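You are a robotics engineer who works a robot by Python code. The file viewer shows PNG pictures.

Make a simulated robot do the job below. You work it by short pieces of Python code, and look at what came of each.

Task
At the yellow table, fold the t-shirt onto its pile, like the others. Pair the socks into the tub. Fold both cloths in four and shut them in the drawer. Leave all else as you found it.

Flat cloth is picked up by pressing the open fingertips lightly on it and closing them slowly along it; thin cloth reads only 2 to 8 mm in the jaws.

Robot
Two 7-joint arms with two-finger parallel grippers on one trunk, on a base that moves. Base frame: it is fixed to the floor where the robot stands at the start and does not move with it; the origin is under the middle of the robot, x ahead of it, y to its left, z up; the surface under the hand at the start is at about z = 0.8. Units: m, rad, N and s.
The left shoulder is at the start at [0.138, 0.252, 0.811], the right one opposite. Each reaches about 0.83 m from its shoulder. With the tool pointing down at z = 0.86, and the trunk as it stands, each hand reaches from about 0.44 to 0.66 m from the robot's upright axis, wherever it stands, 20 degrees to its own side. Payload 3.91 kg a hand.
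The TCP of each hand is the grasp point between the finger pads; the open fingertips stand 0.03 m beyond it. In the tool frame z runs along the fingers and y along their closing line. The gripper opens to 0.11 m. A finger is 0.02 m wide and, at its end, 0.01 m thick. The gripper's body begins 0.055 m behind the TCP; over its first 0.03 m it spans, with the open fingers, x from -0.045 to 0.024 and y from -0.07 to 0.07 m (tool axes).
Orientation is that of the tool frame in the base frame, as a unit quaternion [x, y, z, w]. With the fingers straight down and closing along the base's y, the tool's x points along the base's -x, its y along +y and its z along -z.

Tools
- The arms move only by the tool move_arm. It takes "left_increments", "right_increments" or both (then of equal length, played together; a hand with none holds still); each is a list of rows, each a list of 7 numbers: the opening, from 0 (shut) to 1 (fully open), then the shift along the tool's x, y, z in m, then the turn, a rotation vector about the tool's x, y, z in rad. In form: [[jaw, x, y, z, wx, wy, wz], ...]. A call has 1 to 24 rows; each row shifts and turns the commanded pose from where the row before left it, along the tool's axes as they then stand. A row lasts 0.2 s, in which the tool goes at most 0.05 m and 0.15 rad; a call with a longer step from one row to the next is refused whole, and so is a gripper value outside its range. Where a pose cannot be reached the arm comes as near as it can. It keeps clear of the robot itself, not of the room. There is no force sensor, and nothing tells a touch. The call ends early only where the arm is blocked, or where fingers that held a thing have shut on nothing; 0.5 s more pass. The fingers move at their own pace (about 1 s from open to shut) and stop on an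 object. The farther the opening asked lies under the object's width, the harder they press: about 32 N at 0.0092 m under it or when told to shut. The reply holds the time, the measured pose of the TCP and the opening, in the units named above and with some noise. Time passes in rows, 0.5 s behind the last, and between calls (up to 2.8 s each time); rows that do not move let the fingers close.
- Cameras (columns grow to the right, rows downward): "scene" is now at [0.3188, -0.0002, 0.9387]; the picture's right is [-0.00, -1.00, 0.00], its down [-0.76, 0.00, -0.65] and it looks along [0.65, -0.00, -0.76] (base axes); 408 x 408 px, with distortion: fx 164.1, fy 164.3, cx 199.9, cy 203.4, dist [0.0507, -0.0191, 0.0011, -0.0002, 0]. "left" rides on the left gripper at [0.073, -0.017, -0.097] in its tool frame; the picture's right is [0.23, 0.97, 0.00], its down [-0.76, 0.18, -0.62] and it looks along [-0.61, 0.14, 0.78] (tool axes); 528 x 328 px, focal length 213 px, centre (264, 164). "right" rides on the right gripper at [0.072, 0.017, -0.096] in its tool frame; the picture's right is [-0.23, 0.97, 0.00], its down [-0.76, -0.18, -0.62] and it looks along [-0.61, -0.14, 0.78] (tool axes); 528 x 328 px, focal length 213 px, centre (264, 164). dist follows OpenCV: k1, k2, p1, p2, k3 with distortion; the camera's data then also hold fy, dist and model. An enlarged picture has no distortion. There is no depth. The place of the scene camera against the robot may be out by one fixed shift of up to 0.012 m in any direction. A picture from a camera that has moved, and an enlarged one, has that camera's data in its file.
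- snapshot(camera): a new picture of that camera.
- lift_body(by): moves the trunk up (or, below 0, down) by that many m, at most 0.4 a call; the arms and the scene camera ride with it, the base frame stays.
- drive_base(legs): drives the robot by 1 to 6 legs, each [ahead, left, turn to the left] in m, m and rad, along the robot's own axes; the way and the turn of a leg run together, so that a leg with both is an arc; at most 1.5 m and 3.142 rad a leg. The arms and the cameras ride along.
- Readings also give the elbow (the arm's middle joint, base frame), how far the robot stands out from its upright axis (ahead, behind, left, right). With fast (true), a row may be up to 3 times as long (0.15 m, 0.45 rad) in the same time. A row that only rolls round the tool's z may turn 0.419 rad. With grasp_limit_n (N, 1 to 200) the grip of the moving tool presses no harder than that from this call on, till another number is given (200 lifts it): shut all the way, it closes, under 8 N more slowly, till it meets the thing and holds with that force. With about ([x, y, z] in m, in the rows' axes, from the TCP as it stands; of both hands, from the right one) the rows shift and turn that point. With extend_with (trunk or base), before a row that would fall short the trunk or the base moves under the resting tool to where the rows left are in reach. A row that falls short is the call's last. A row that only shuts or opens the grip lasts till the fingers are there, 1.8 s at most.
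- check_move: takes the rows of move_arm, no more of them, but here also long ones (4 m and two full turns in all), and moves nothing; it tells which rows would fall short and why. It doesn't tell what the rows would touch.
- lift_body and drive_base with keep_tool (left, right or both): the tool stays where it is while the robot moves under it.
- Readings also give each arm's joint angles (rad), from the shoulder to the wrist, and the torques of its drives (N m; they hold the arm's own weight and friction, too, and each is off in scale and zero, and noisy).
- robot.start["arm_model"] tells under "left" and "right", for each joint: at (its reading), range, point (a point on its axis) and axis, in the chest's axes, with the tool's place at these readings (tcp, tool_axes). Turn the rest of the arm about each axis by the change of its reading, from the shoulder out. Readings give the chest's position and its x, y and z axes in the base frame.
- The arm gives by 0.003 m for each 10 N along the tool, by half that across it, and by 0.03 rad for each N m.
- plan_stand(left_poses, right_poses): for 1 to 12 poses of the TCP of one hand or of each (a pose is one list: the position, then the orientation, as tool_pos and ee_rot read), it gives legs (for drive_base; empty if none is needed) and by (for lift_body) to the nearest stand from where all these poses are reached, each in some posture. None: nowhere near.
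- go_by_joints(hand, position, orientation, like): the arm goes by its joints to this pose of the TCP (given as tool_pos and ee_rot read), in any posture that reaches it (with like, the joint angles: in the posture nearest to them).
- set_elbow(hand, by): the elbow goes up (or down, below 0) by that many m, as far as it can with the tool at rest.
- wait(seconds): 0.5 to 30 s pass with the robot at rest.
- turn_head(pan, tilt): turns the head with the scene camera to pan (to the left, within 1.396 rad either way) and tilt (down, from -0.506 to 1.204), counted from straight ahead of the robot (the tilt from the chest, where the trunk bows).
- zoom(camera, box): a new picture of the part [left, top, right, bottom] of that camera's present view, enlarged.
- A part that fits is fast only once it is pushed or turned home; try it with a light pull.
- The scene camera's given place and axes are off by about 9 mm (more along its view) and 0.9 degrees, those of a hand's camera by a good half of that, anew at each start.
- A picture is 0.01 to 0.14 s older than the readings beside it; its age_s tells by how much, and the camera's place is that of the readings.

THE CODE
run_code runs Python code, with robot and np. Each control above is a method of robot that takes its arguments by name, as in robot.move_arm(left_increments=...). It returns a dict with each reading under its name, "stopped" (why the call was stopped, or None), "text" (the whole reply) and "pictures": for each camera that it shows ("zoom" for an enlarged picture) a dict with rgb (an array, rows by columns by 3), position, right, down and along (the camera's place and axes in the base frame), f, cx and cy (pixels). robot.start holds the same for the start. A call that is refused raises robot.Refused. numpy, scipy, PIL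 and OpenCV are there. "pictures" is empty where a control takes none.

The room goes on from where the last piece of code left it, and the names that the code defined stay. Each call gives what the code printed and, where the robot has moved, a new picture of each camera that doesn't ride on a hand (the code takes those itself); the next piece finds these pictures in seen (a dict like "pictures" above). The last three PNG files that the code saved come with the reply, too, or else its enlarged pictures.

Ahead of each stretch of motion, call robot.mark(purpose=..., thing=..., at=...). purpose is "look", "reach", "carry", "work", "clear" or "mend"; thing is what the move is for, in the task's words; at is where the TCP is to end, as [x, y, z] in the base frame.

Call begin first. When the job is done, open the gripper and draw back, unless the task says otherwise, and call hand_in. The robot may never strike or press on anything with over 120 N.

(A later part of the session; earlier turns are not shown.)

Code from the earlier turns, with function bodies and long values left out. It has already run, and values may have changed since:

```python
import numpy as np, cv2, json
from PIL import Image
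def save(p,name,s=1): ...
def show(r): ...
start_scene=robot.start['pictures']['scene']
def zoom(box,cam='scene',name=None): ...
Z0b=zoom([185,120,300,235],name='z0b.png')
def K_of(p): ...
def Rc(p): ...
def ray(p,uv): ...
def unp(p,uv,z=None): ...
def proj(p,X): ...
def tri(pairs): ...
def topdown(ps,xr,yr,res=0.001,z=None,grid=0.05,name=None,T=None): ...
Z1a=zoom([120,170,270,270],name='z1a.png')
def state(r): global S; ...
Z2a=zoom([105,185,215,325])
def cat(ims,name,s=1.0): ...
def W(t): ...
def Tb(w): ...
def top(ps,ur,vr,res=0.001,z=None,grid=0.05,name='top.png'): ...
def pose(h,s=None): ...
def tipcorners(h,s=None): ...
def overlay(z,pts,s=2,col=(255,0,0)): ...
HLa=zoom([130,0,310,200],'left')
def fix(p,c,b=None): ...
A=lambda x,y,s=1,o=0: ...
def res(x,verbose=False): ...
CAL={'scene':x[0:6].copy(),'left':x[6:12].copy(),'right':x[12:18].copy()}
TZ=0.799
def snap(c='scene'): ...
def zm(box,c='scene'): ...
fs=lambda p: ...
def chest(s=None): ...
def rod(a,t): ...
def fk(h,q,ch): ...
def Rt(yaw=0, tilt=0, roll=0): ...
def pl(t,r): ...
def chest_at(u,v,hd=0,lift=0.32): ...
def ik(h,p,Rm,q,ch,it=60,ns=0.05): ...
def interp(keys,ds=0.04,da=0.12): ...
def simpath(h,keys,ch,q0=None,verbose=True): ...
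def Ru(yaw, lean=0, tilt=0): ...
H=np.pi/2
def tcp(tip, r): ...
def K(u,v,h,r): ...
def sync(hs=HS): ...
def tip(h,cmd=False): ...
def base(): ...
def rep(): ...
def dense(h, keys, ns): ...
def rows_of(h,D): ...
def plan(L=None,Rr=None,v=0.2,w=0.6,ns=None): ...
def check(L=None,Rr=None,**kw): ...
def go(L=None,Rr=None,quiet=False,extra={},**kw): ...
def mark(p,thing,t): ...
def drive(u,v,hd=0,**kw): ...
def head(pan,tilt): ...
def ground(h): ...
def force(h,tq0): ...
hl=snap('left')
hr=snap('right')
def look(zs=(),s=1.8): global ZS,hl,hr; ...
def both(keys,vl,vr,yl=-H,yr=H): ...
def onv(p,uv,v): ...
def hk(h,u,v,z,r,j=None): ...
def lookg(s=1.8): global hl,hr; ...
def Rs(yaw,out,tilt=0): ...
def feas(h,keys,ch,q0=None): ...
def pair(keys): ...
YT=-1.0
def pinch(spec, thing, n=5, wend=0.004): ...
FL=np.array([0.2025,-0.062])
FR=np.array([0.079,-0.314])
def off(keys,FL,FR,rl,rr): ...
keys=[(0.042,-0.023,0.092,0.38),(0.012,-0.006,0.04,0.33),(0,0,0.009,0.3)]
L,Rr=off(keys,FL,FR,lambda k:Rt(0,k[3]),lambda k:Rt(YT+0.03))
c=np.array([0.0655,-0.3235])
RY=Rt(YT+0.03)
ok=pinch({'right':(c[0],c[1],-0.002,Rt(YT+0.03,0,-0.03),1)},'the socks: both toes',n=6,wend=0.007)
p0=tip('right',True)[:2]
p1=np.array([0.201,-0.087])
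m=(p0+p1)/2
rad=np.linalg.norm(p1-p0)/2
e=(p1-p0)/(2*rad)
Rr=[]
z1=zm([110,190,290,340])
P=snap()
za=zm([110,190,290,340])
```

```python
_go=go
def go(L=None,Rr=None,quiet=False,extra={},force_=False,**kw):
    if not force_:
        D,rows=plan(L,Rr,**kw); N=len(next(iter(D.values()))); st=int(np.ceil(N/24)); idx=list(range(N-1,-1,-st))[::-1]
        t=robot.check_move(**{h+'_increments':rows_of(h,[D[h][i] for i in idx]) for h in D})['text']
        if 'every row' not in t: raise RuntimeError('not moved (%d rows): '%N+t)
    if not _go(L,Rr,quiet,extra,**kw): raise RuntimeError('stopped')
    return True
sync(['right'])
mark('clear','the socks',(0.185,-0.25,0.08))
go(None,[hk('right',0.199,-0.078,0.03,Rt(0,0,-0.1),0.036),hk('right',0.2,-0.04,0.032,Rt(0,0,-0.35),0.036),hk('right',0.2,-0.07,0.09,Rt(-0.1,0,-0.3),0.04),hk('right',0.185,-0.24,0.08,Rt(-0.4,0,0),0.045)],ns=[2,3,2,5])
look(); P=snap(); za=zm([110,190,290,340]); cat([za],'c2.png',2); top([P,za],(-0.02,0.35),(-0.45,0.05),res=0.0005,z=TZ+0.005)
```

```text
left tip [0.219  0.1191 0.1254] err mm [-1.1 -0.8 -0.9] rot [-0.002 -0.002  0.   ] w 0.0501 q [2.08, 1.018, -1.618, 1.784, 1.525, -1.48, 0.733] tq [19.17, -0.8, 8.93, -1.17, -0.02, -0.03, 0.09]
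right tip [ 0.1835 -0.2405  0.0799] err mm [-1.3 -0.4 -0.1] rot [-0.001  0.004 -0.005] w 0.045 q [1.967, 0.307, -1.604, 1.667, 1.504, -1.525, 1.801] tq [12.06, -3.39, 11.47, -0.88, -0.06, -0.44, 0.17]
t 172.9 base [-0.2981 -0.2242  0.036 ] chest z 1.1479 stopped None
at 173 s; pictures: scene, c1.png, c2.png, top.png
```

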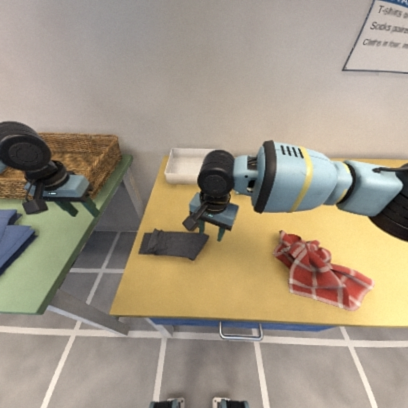

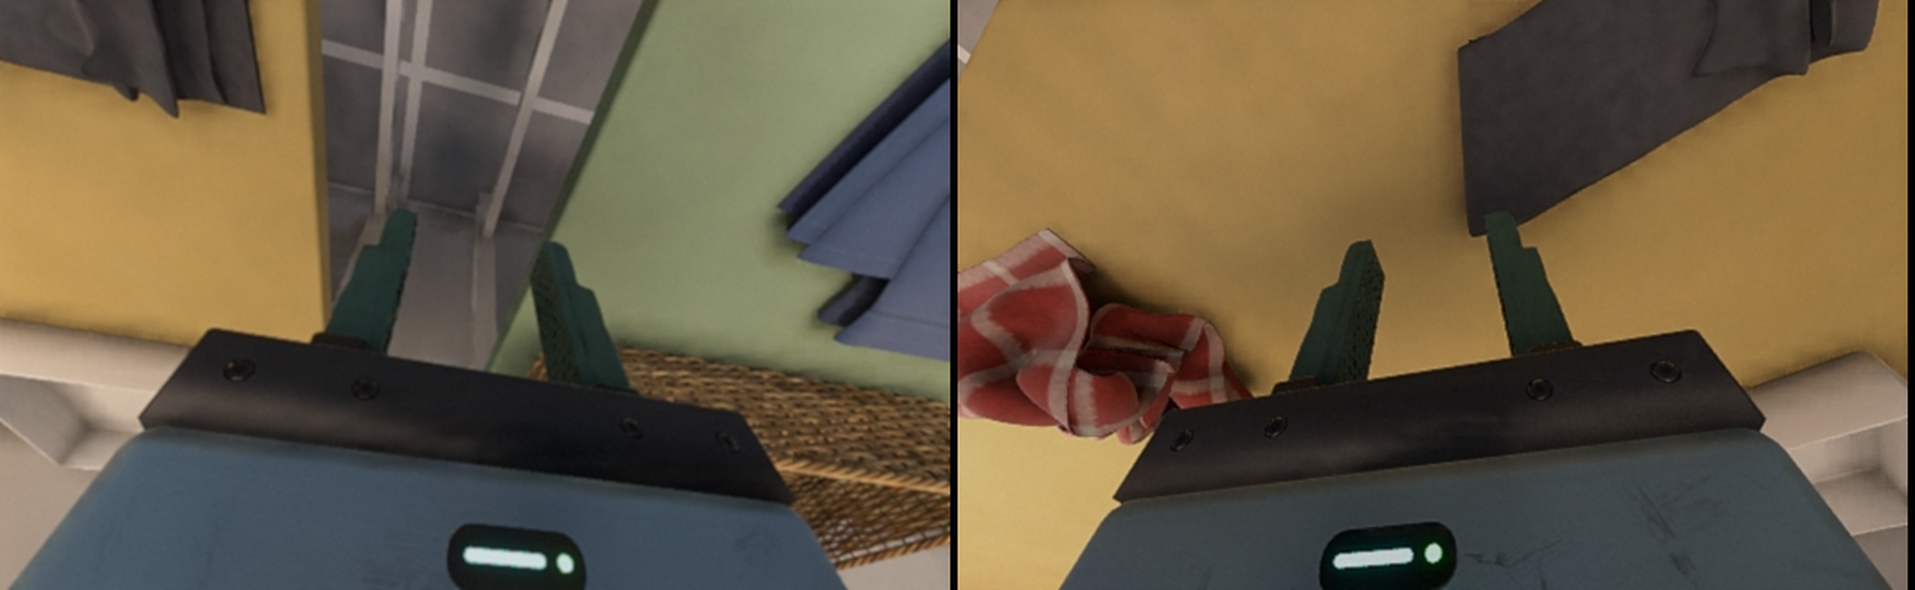

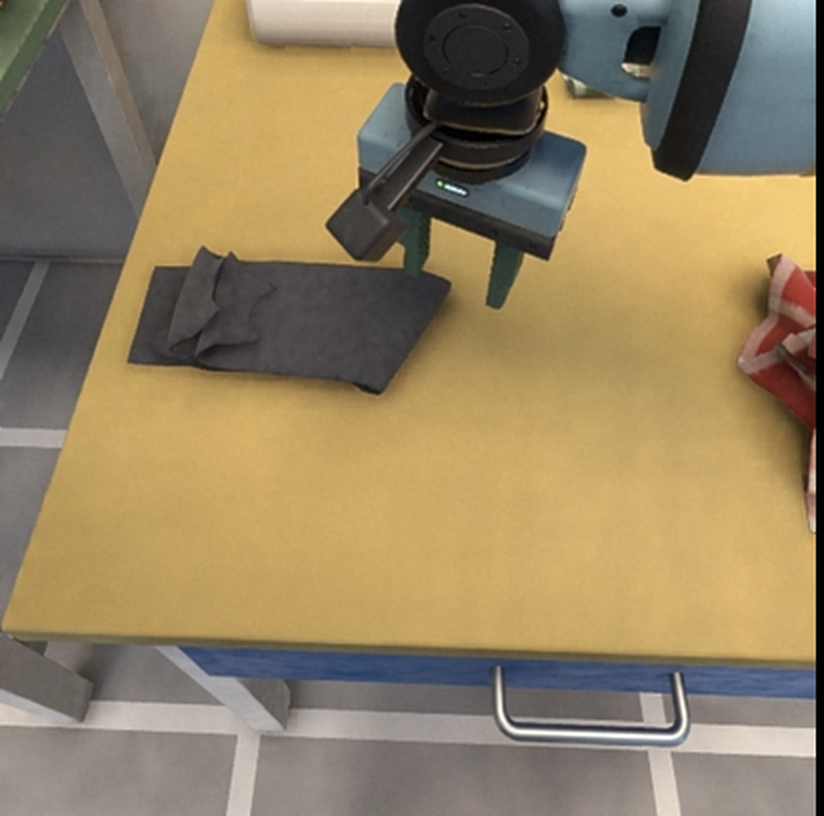

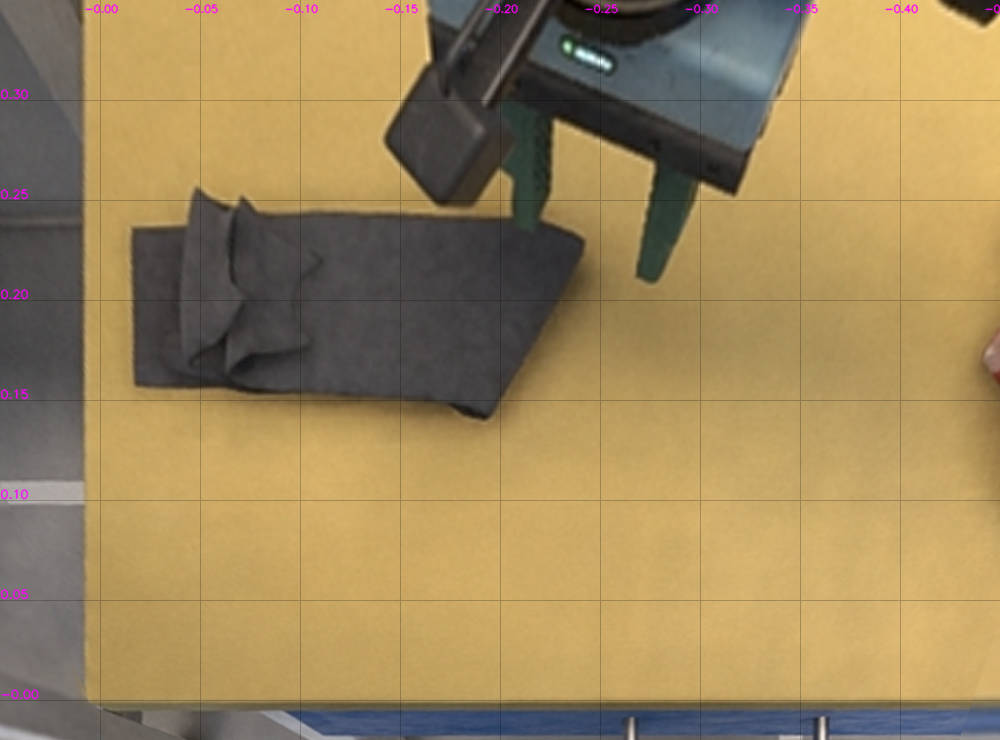

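```python
RL=Rt(-0.25,0.2,-0.1)
mark('reach','the pair of socks',(0.197,-0.207,0))
go([hk('left',0.215,-0.02,0.11,Rt(-0.1,0.15,-0.03),0.047),hk('left',0.2,-0.18,0.06,RL,0.047),hk('left',0.197,-0.207,0.025,RL,0.047)],
   [hk('right',0.18,-0.40,0.17,Rt(-0.2,0.1),0.05),hk('right',0.17,-0.52,0.22,Rt(0,0.1),0.05),hk('right',0.17,-0.54,0.22,Rt(0,0.1),0.05)],ns=[5,4,2])
lookg(); Image.open('c1.png').save('c0.png')
ok=pinch({'left':(0.197,-0.207,0.001,RL,1)},'the pair of socks',wend=0.008)
look([[110,190,290,340]])
```

```text
left tip [ 0.1966 -0.2083  0.0297] err mm [-0.4 -1.4 -1.5] rot [0.003 0.001 0.003] w 0.0471 q [1.944, 0.201, -1.751, 1.674, 1.237, -1.415, 1.258] tq [22.29, -0.17, 9.04, 0.05, -0.14, -0.01, 0.02]
right tip [ 0.1682 -0.5404  0.2199] err mm [-1.8 -0.4 -0.2] rot [ 0.001 -0.    -0.004] w 0.051 q [2.192, 1.154, -1.447, 2.026, 1.667, -1.721, 0.92] tq [7.96, -4.77, 10.82, -1.89, -0.22, -0.3, 0.29]
t 175.6 base [-0.2981 -0.2242  0.036 ] chest z 1.1481 stopped None
press {'left': np.float64(0.0025)}
left tip [ 0.2008 -0.1916  0.0117] err mm [-0.6 -3.5  4.5] rot [-0.003  0.001  0.001] w 0.0069 q [1.927, 0.243, -1.784, 1.681, 1.21, -1.367, 1.237] tq [16.38, 1.06, 4.65, -0.83, 0.16, -0.35, -0.03]
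right tip [ 0.168  -0.5403  0.2201] err mm [-2.2 -0.3  0. ] rot [ 0.001 -0.004 -0.004] w 0.051 q [2.192, 1.154, -1.447, 2.026, 1.667, -1.721, 0.92] tq [7.84, -4.35, 11.02, -2.39, -0.2, -0.35, 0.23]
t 178.3 base [-0.2981 -0.2242  0.036 ] chest z 1.1477 stopped None
at 179 s; pictures: scene, c0.png, c1.png, c2.png
```

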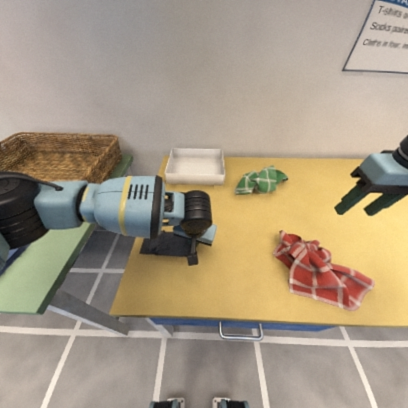

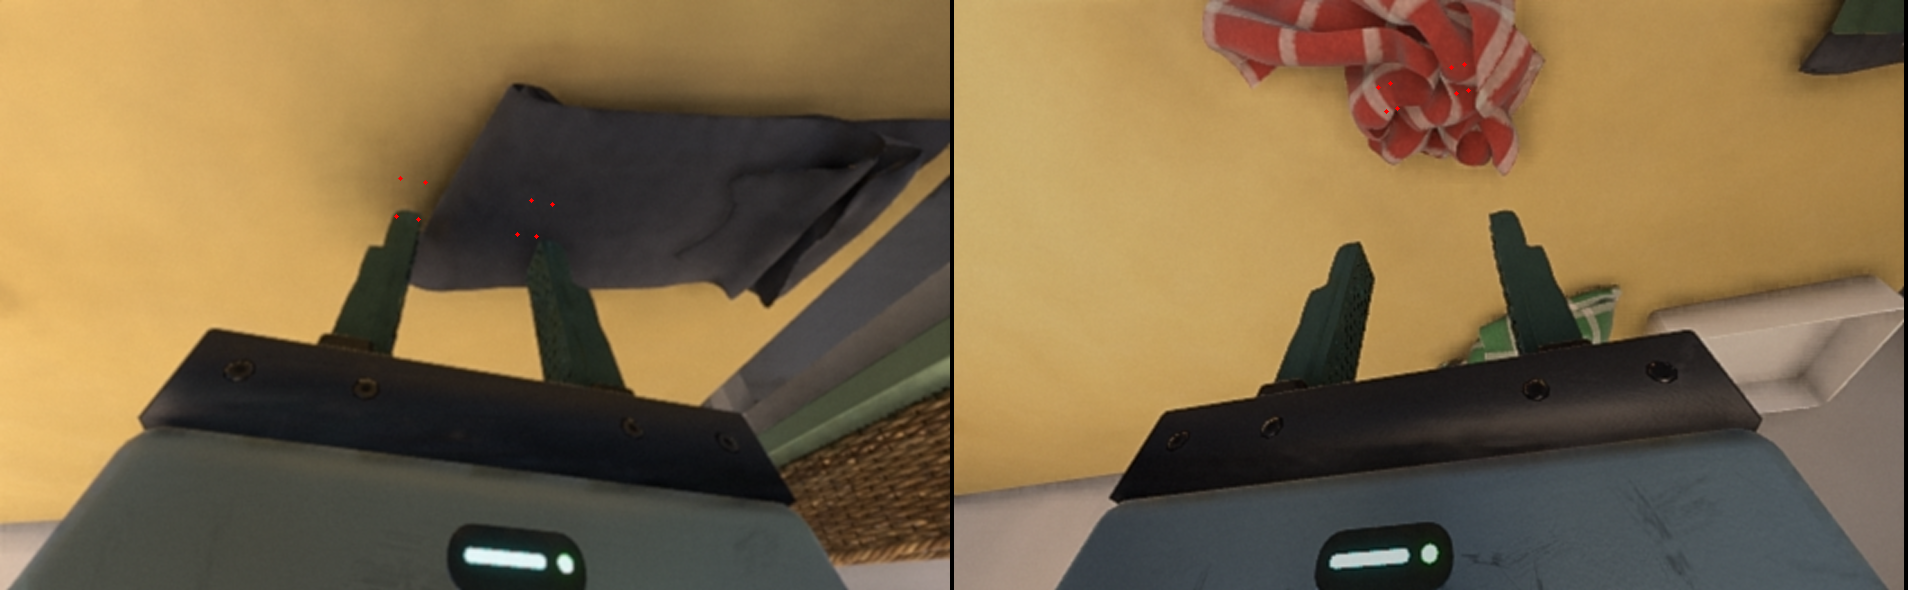

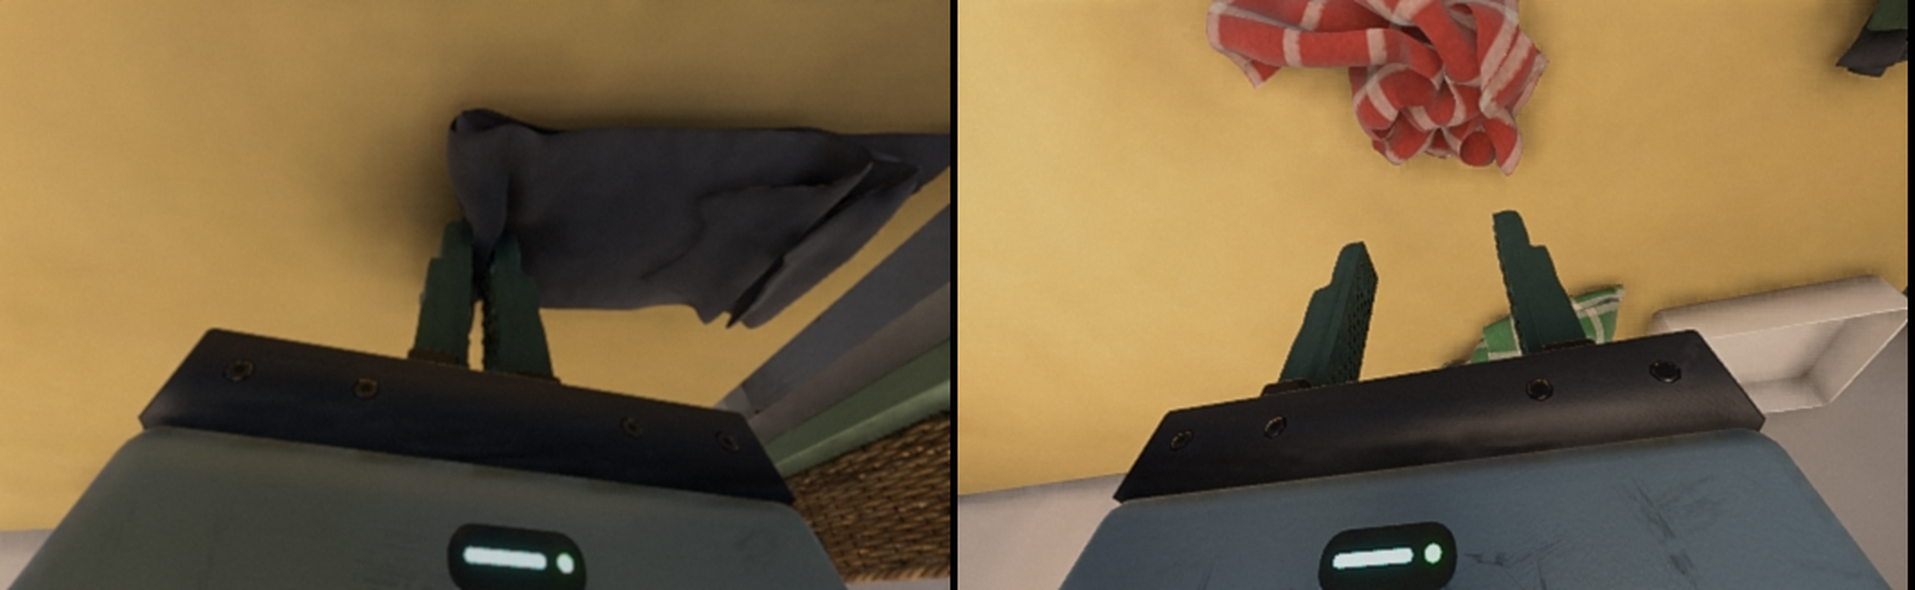

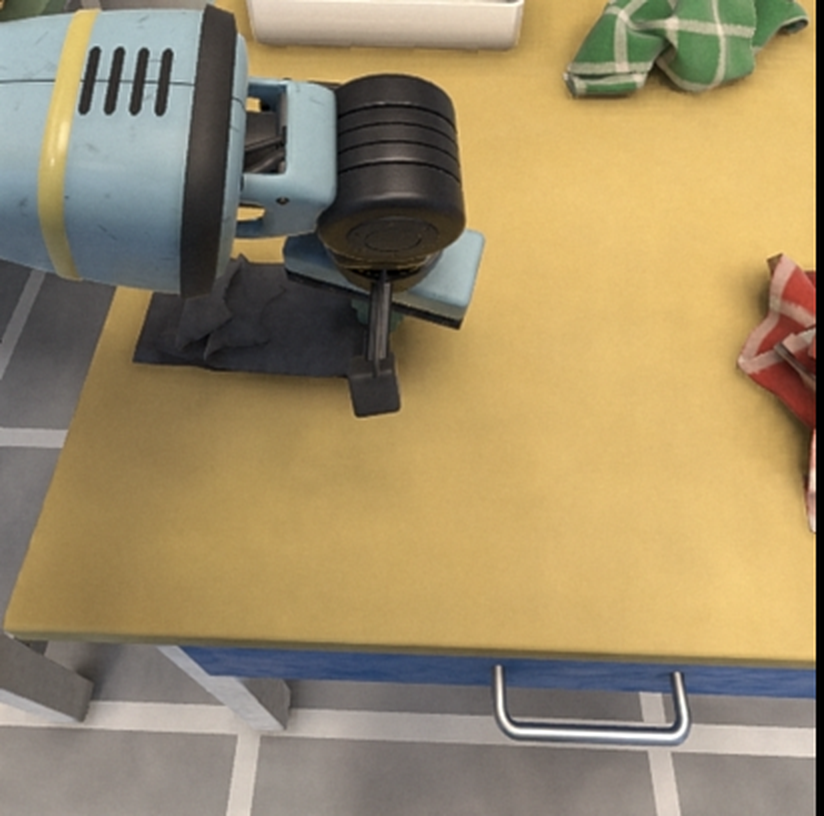

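```python
mark('carry','the pair of socks into the tub',(0.61,-0.08,0.25))
go([hk('left',0.21,-0.13,0.12,Rt(-0.25,0.2,-0.2)),hk('left',0.28,-0.05,0.23,Rt(-0.22,0.3,-0.2)),hk('left',0.38,0.03,0.275,Rt(-0.2,0.4,-0.15))],None,v=0.16)
drive(-0.155,-0.36,0); print(tip('left'),tip('right'))
look([[60,130,220,300]])
```

```text
left tip [0.3793 0.0286 0.281 ] err mm [-0.7 -1.3 -0.2] rot [ 0.     0.001 -0.004] w 0.0066 q [2.286, 0.548, -1.564, 1.269, 1.415, -1.487, 0.511] tq [26.05, -0.26, 8.14, -1.79, -0.25, 0.26, 0.14]
right tip [ 0.1687 -0.5397  0.2199] err mm [-1.4  0.3 -0.2] rot [ 0.001 -0.002 -0.002] w 0.051 q [2.19, 1.152, -1.449, 2.028, 1.667, -1.719, 0.92] tq [8.31, -4.3, 10.85, -2.14, -0.16, -0.37, 0.3]
t 182.0 base [-0.298  -0.2242  0.036 ] chest z 1.1488 stopped None
base [-0.1593 -0.3614 -0.002 ] None
[ 0.5296 -0.1325  0.2808] [ 0.2992 -0.6935  0.2196]
at 185 s; pictures: scene, c1.png, c2.png
```

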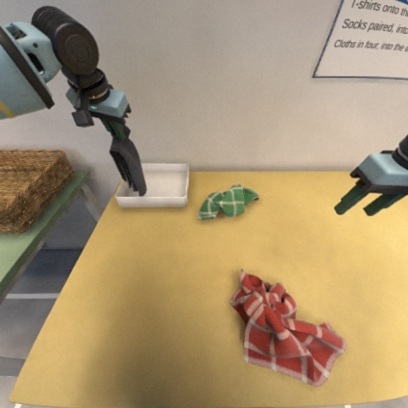

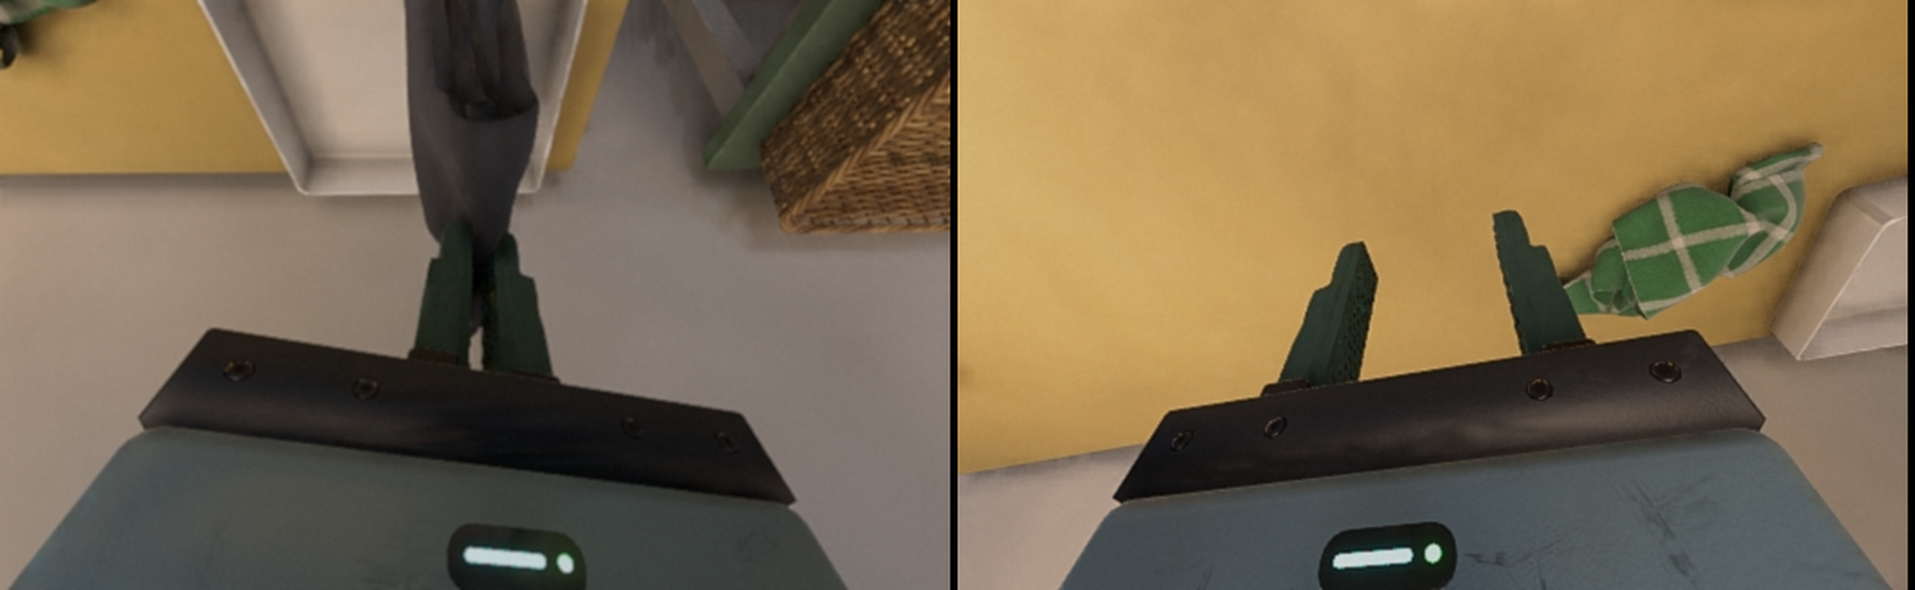

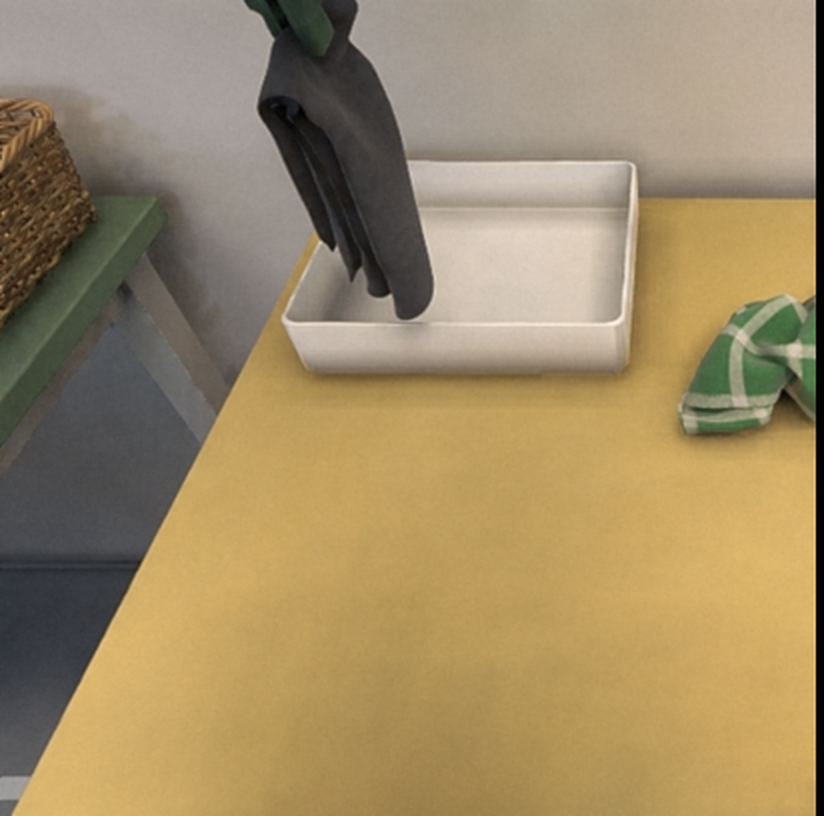

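```python
keys=[hk('left',0.615,-0.095,0.255,Rt(-0.2,0.55,-0.05)),hk('left',0.62,-0.10,0.19,Rt(-0.2,0.55,-0.05)),hk('left',0.618,-0.16,0.115,Rt(-0.2,0.57,-0.08)),hk('left',0.615,-0.225,0.055,Rt(-0.2,0.6,-0.1)),hk('left',0.615,-0.25,0.038,Rt(-0.2,0.6,-0.1))]
mark('carry','the pair of socks into the tub',keys[-1])
go(keys,None,v=0.11)
look([[95,140,215,230]])
```

```text
left tip [ 0.615  -0.2496  0.0447] err mm [-0.   0.4  0.5] rot [ 0.001 -0.     0.003] w 0.0066 q [1.869, 0.18, -1.646, 0.843, 1.07, -0.932, 0.695] tq [28.32, -0.04, 6.44, -0.25, -0.19, 0.27, 0.06]
right tip [ 0.299  -0.6931  0.22  ] err mm [-0.2  0.4  0.4] rot [0. 0. 0.] w 0.051 q [2.192, 1.152, -1.447, 2.028, 1.667, -1.721, 0.92] tq [8.04, -3.84, 11.14, -2.19, -0.2, -0.28, 0.26]
t 189.7 base [-0.1591 -0.3615 -0.002 ] chest z 1.1481 stopped None
at 191 s; pictures: scene, c1.png, c2.png
```

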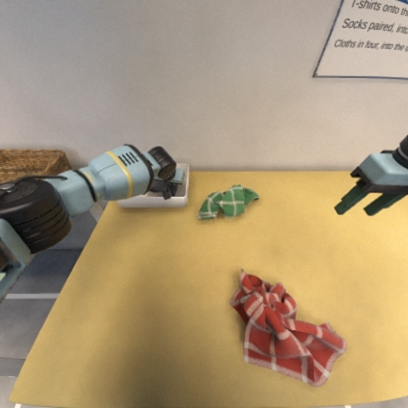

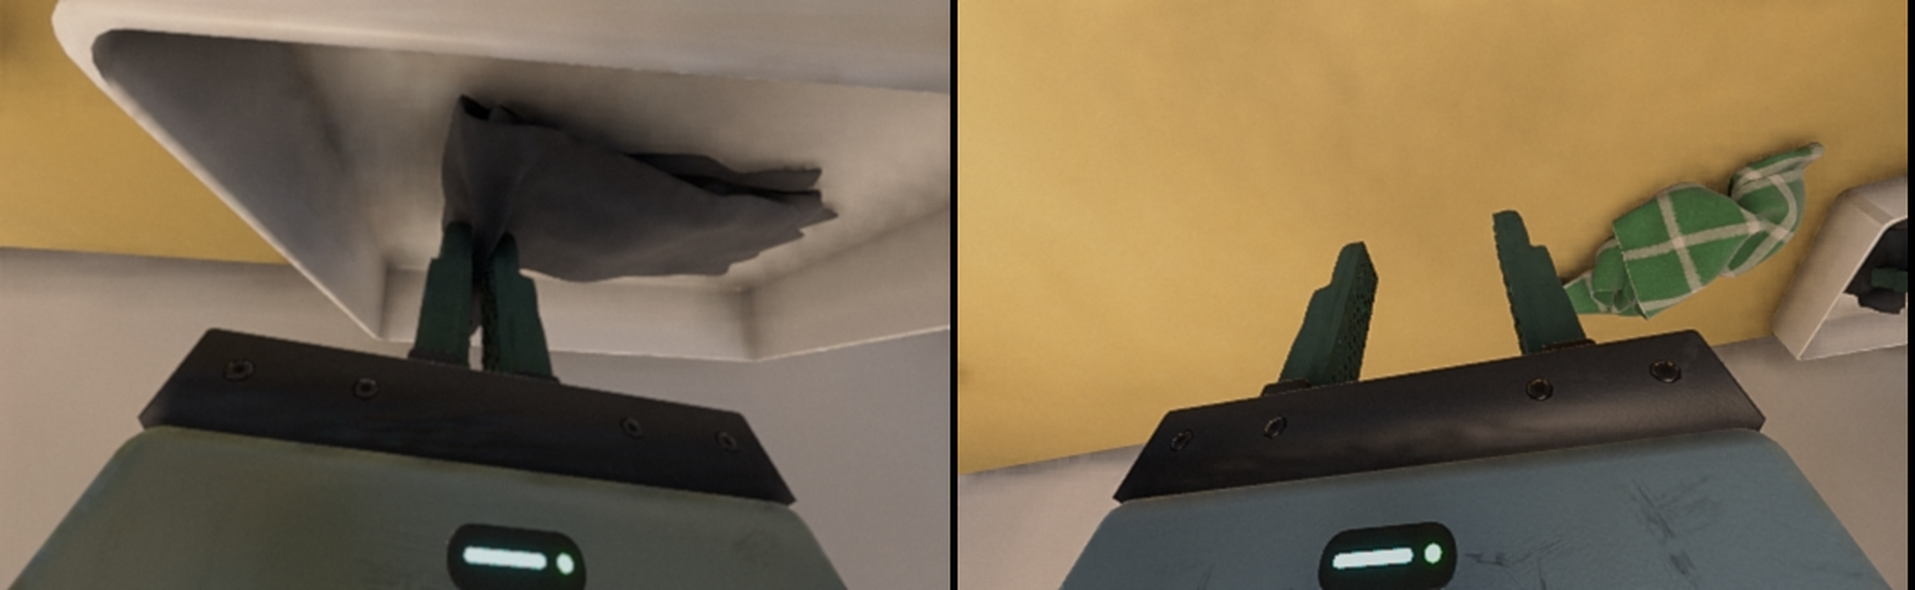

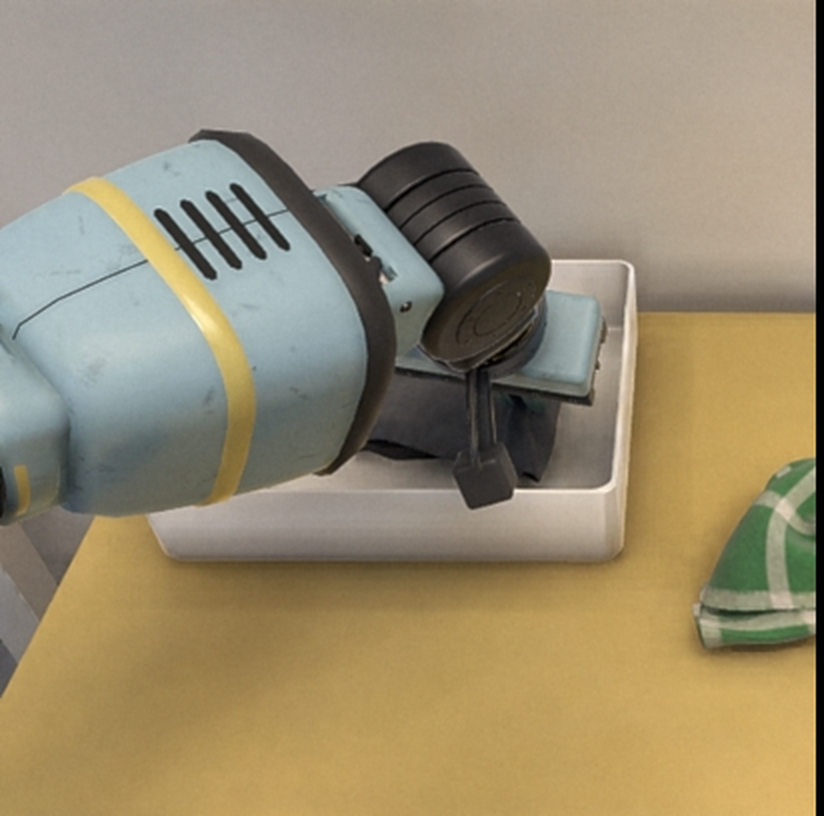

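```python
mark('clear','the socks',(0.45,-0.27,0.2))
go([hk('left',0.615,-0.252,0.038,Rt(-0.2,0.6,-0.1),0.032),hk('left',0.612,-0.256,0.085,Rt(-0.2,0.6,-0.1),0.034),hk('left',0.54,-0.26,0.16,Rt(-0.25,0.35,0),0.04),hk('left',0.46,-0.27,0.21,Rt(-0.3,0.1,0.1),0.04)],None,ns=[2,2,3,3])
P=snap(); za=zm([95,140,215,230]); zg=zm([190,170,270,235]); zr=zm([215,260,360,395])
look(); cat([za,zg],'c2.png',2); cat([zr],'c3.png',2.5)
```

```text
left tip [ 0.4596 -0.2693  0.216 ] err mm [-0.5  0.8 -0.2] rot [-0.002 -0.002  0.002] w 0.0384 q [2.142, 0.342, -1.464, 1.208, 1.648, -1.602, 0.574] tq [25.68, -0.49, 8.49, -1.36, 0.1, -0.01, 0.01]
right tip [ 0.2989 -0.6932  0.2196] err mm [-0.3  0.3  0. ] rot [0. 0. 0.] w 0.051 q [2.187, 1.154, -1.45, 2.028, 1.665, -1.717, 0.92] tq [8.56, -4.42, 11.07, -2.03, -0.18, -0.41, 0.31]
t 193.6 base [-0.1591 -0.3616 -0.002 ] chest z 1.1497 stopped None
at 194 s; pictures: scene, c1.png, c2.png, c3.png
```

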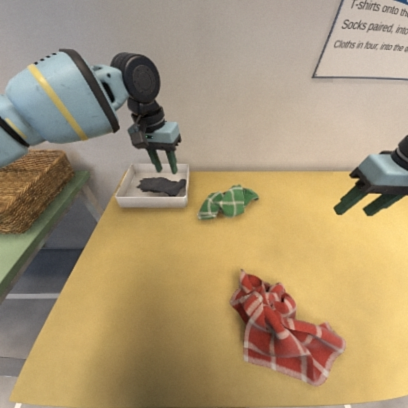

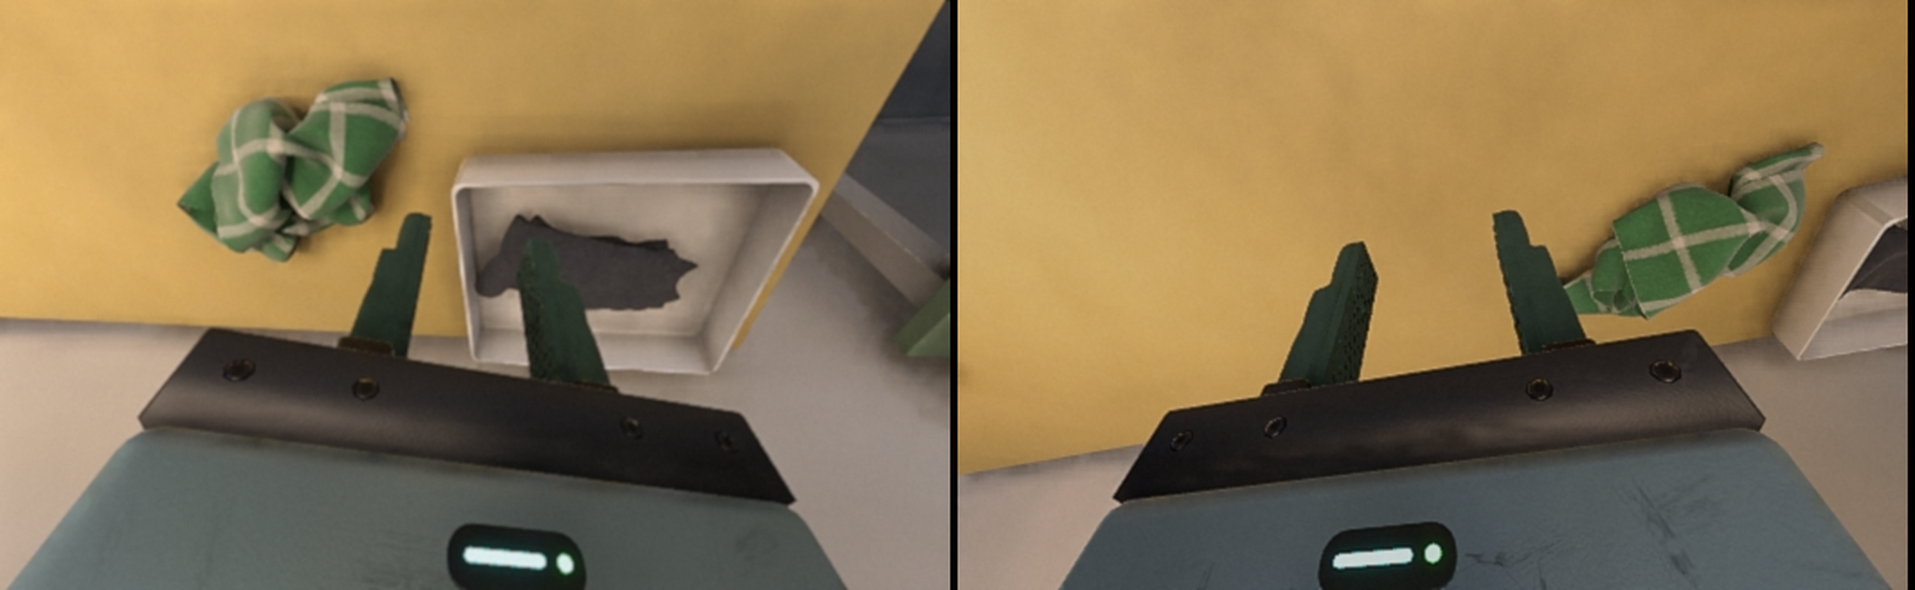

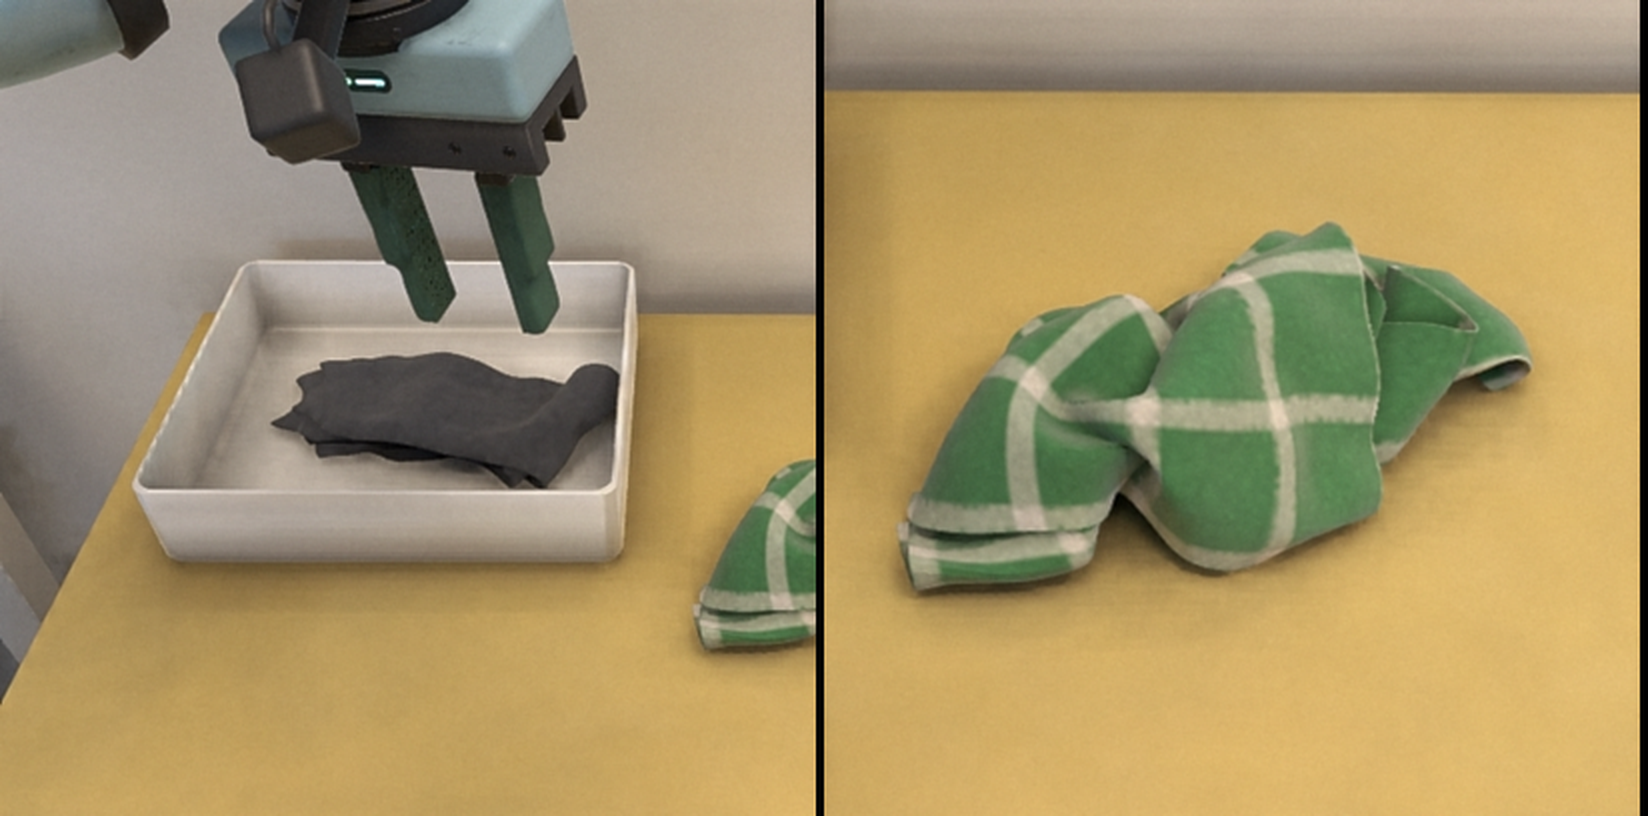

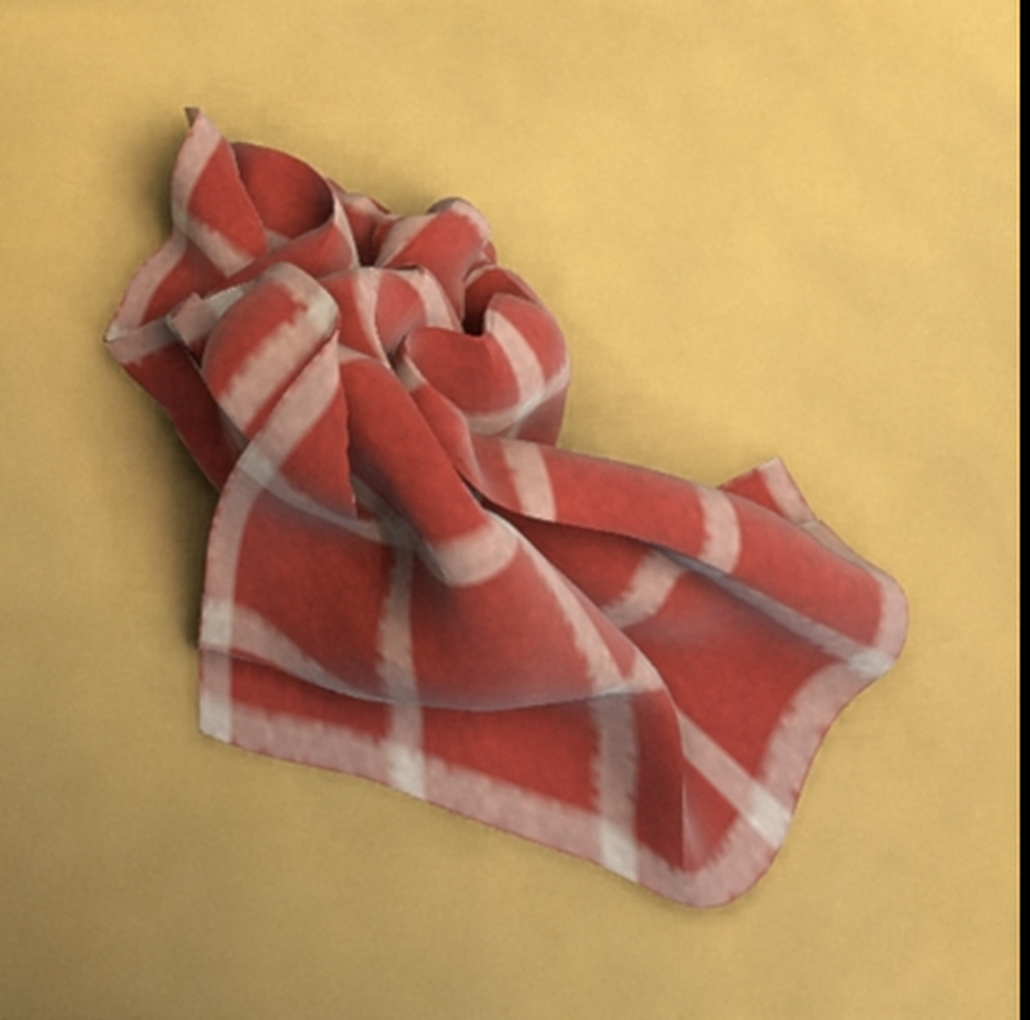

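```python
fl=lambda p:fix(p,CAL['left'])
def T3(pairs):
    X,e=tri(pairs); X=Tb(X)-[0,0,TZ]; print(X,e); return X
C2=T3([(zr,np.array((778,460))/2.5),(fs(Z2a),np.array((62,512))/2),(fl(HLa),np.array((452,180))/1.2),(fs(Z1a),(156,314))])
C1=T3([(zr,np.array((200,733))/2.5),(fs(Z0b),(169,320)),(fs(start_scene),(543/2,266/2))])
z1=zm([305,310,355,360]); z2=zm([230,325,285,380]); cat([z1,z2],'c1.png',2)
top([P,zr],(0.0,0.32),(-0.75,-0.4),res=0.0004,z=TZ+0.004)
```

```text
[ 0.1294 -0.6833  0.0035] [array([14.3,  7.5]), array([1. , 2.4]), array([-2.7, -2.9]), array([-10.8,   1.1])]
[ 0.0652 -0.458   0.0017] [array([-0.7,  0.4]), array([-0.8, -1.3]), array([0.8, 0.6])]
at 194 s; pictures: c1.png, top.png
```

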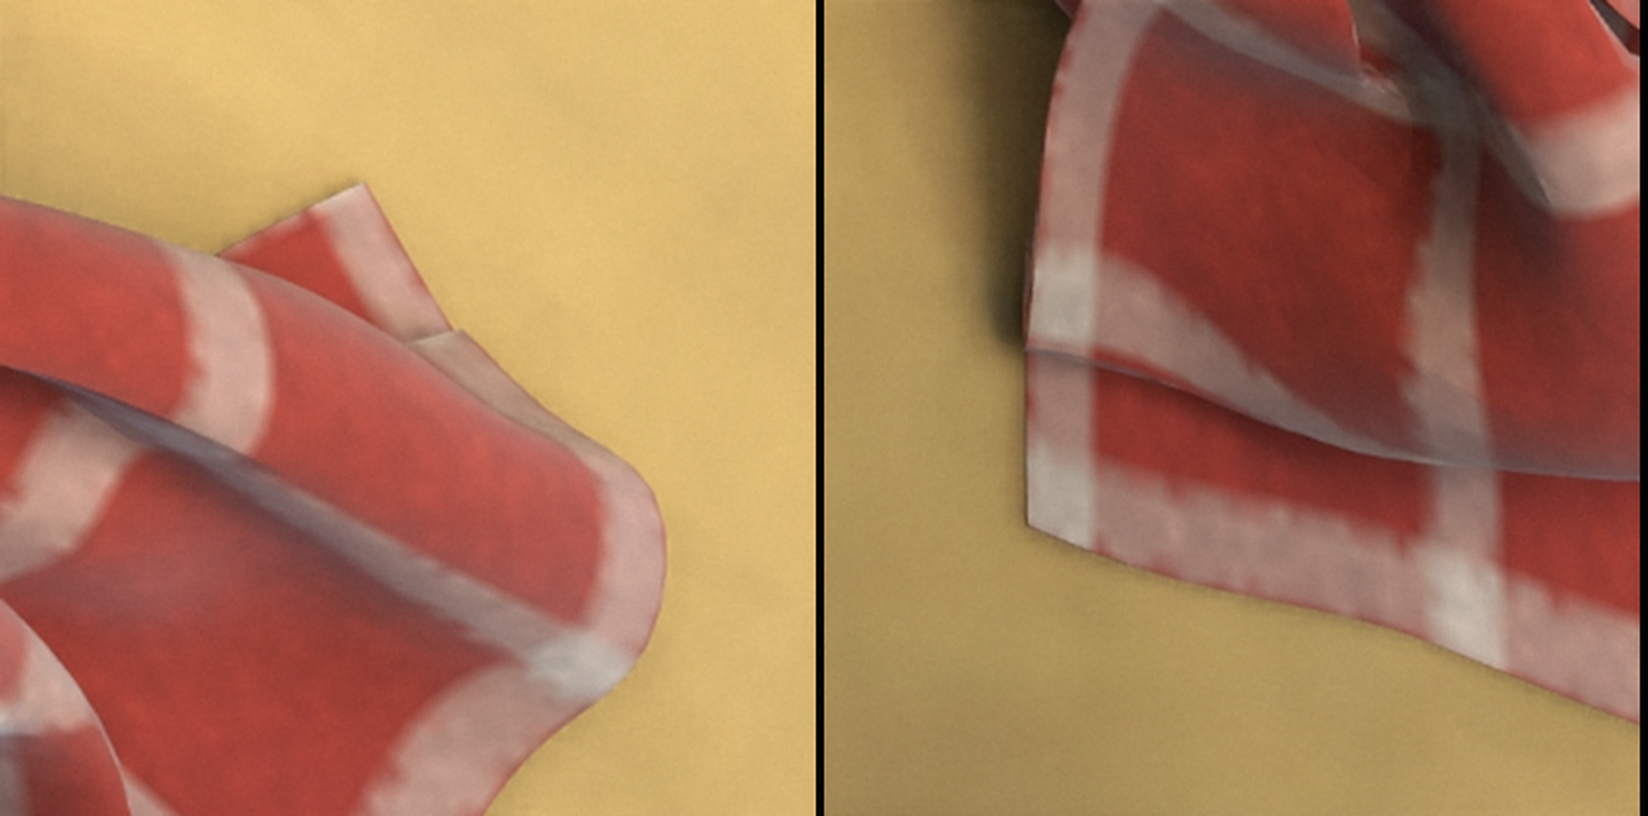

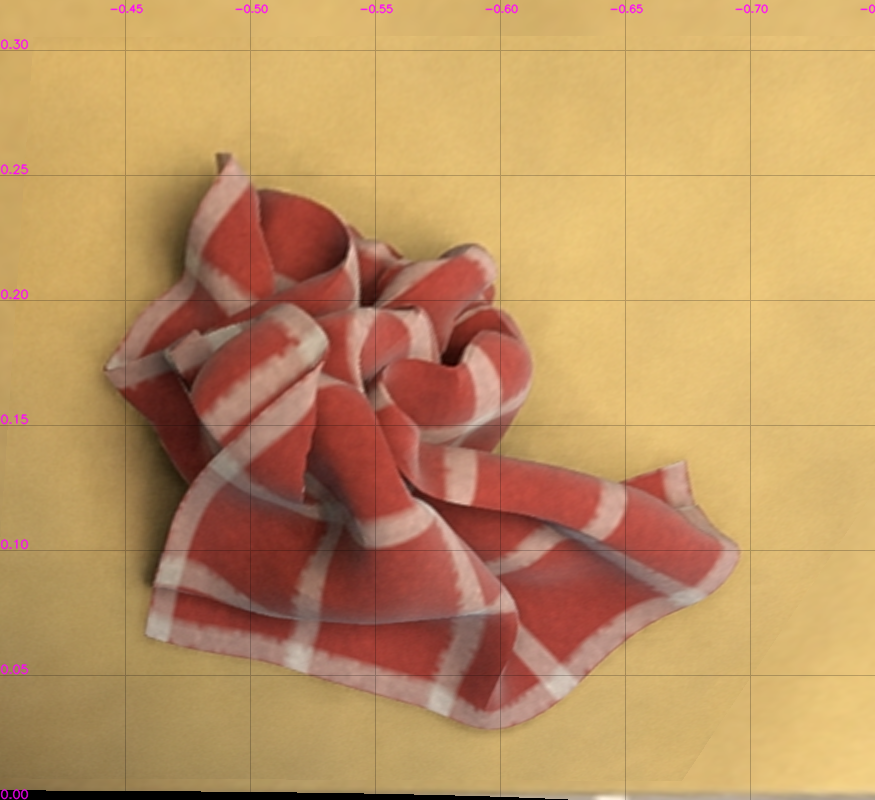

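```python
mark('reach','the red cloth: two corners',(0.064,-0.472,0.03))
drive(-0.34,-0.57,0)
go([hk('left',0.14,-0.44,0.14,Rt(-1.0,0.05),0.034),hk('left',0.064,-0.472,0.045,Rt(-H-0.15),0.032)],[hk('right',0.125,-0.76,0.13,Rt(0.1,0.05),0.036),hk('right',0.131,-0.668,0.045,Rt(0.2),0.036)])
lookg(); cat([zm([180,40,360,190],'left'),zm([180,40,360,190],'right')],'c2.png',1.8)
a=top([hl],(0.0,0.2),(-0.57,-0.4),res=0.0003,z=TZ+0.002,grid=0.02,name='t1.png'); b_=top([hr],(0.03,0.23),(-0.75,-0.58),res=0.0003,z=TZ+0.002,grid=0.02,name='t2.png')
cat([np.array(Image.open(f)) for f in ('t1.png','t2.png')],'c3.png'); lookg(); cat([zm([180,40,360,190],'left'),zm([180,40,360,190],'right')],'c2.png',1.8)
```

```text
base [-0.3318 -0.5712  0.    ] None
left tip [ 0.064  -0.4719  0.0515] err mm [-0.1  0.2  0.3] rot [-0.003 -0.002 -0.002] w 0.0324 q [1.902, 0.56, -1.66, 2.086, 1.396, -1.485, -0.185] tq [18.84, -0.16, 7.73, -0.11, 0.01, -0.07, 0.0]
right tip [ 0.131  -0.6677  0.0446] err mm [ 0.   0.3 -0.4] rot [-0.     0.002 -0.003] w 0.0351 q [1.897, 0.508, -1.641, 1.831, 1.424, -1.471, 1.138] tq [11.44, -1.93, 11.82, 0.87, -0.08, -0.37, 0.3]
t 199.6 base [-0.3319 -0.5714  0.    ] chest z 1.15 stopped None
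at 200 s; pictures: scene, c3.png, c1.png, c2.png
```

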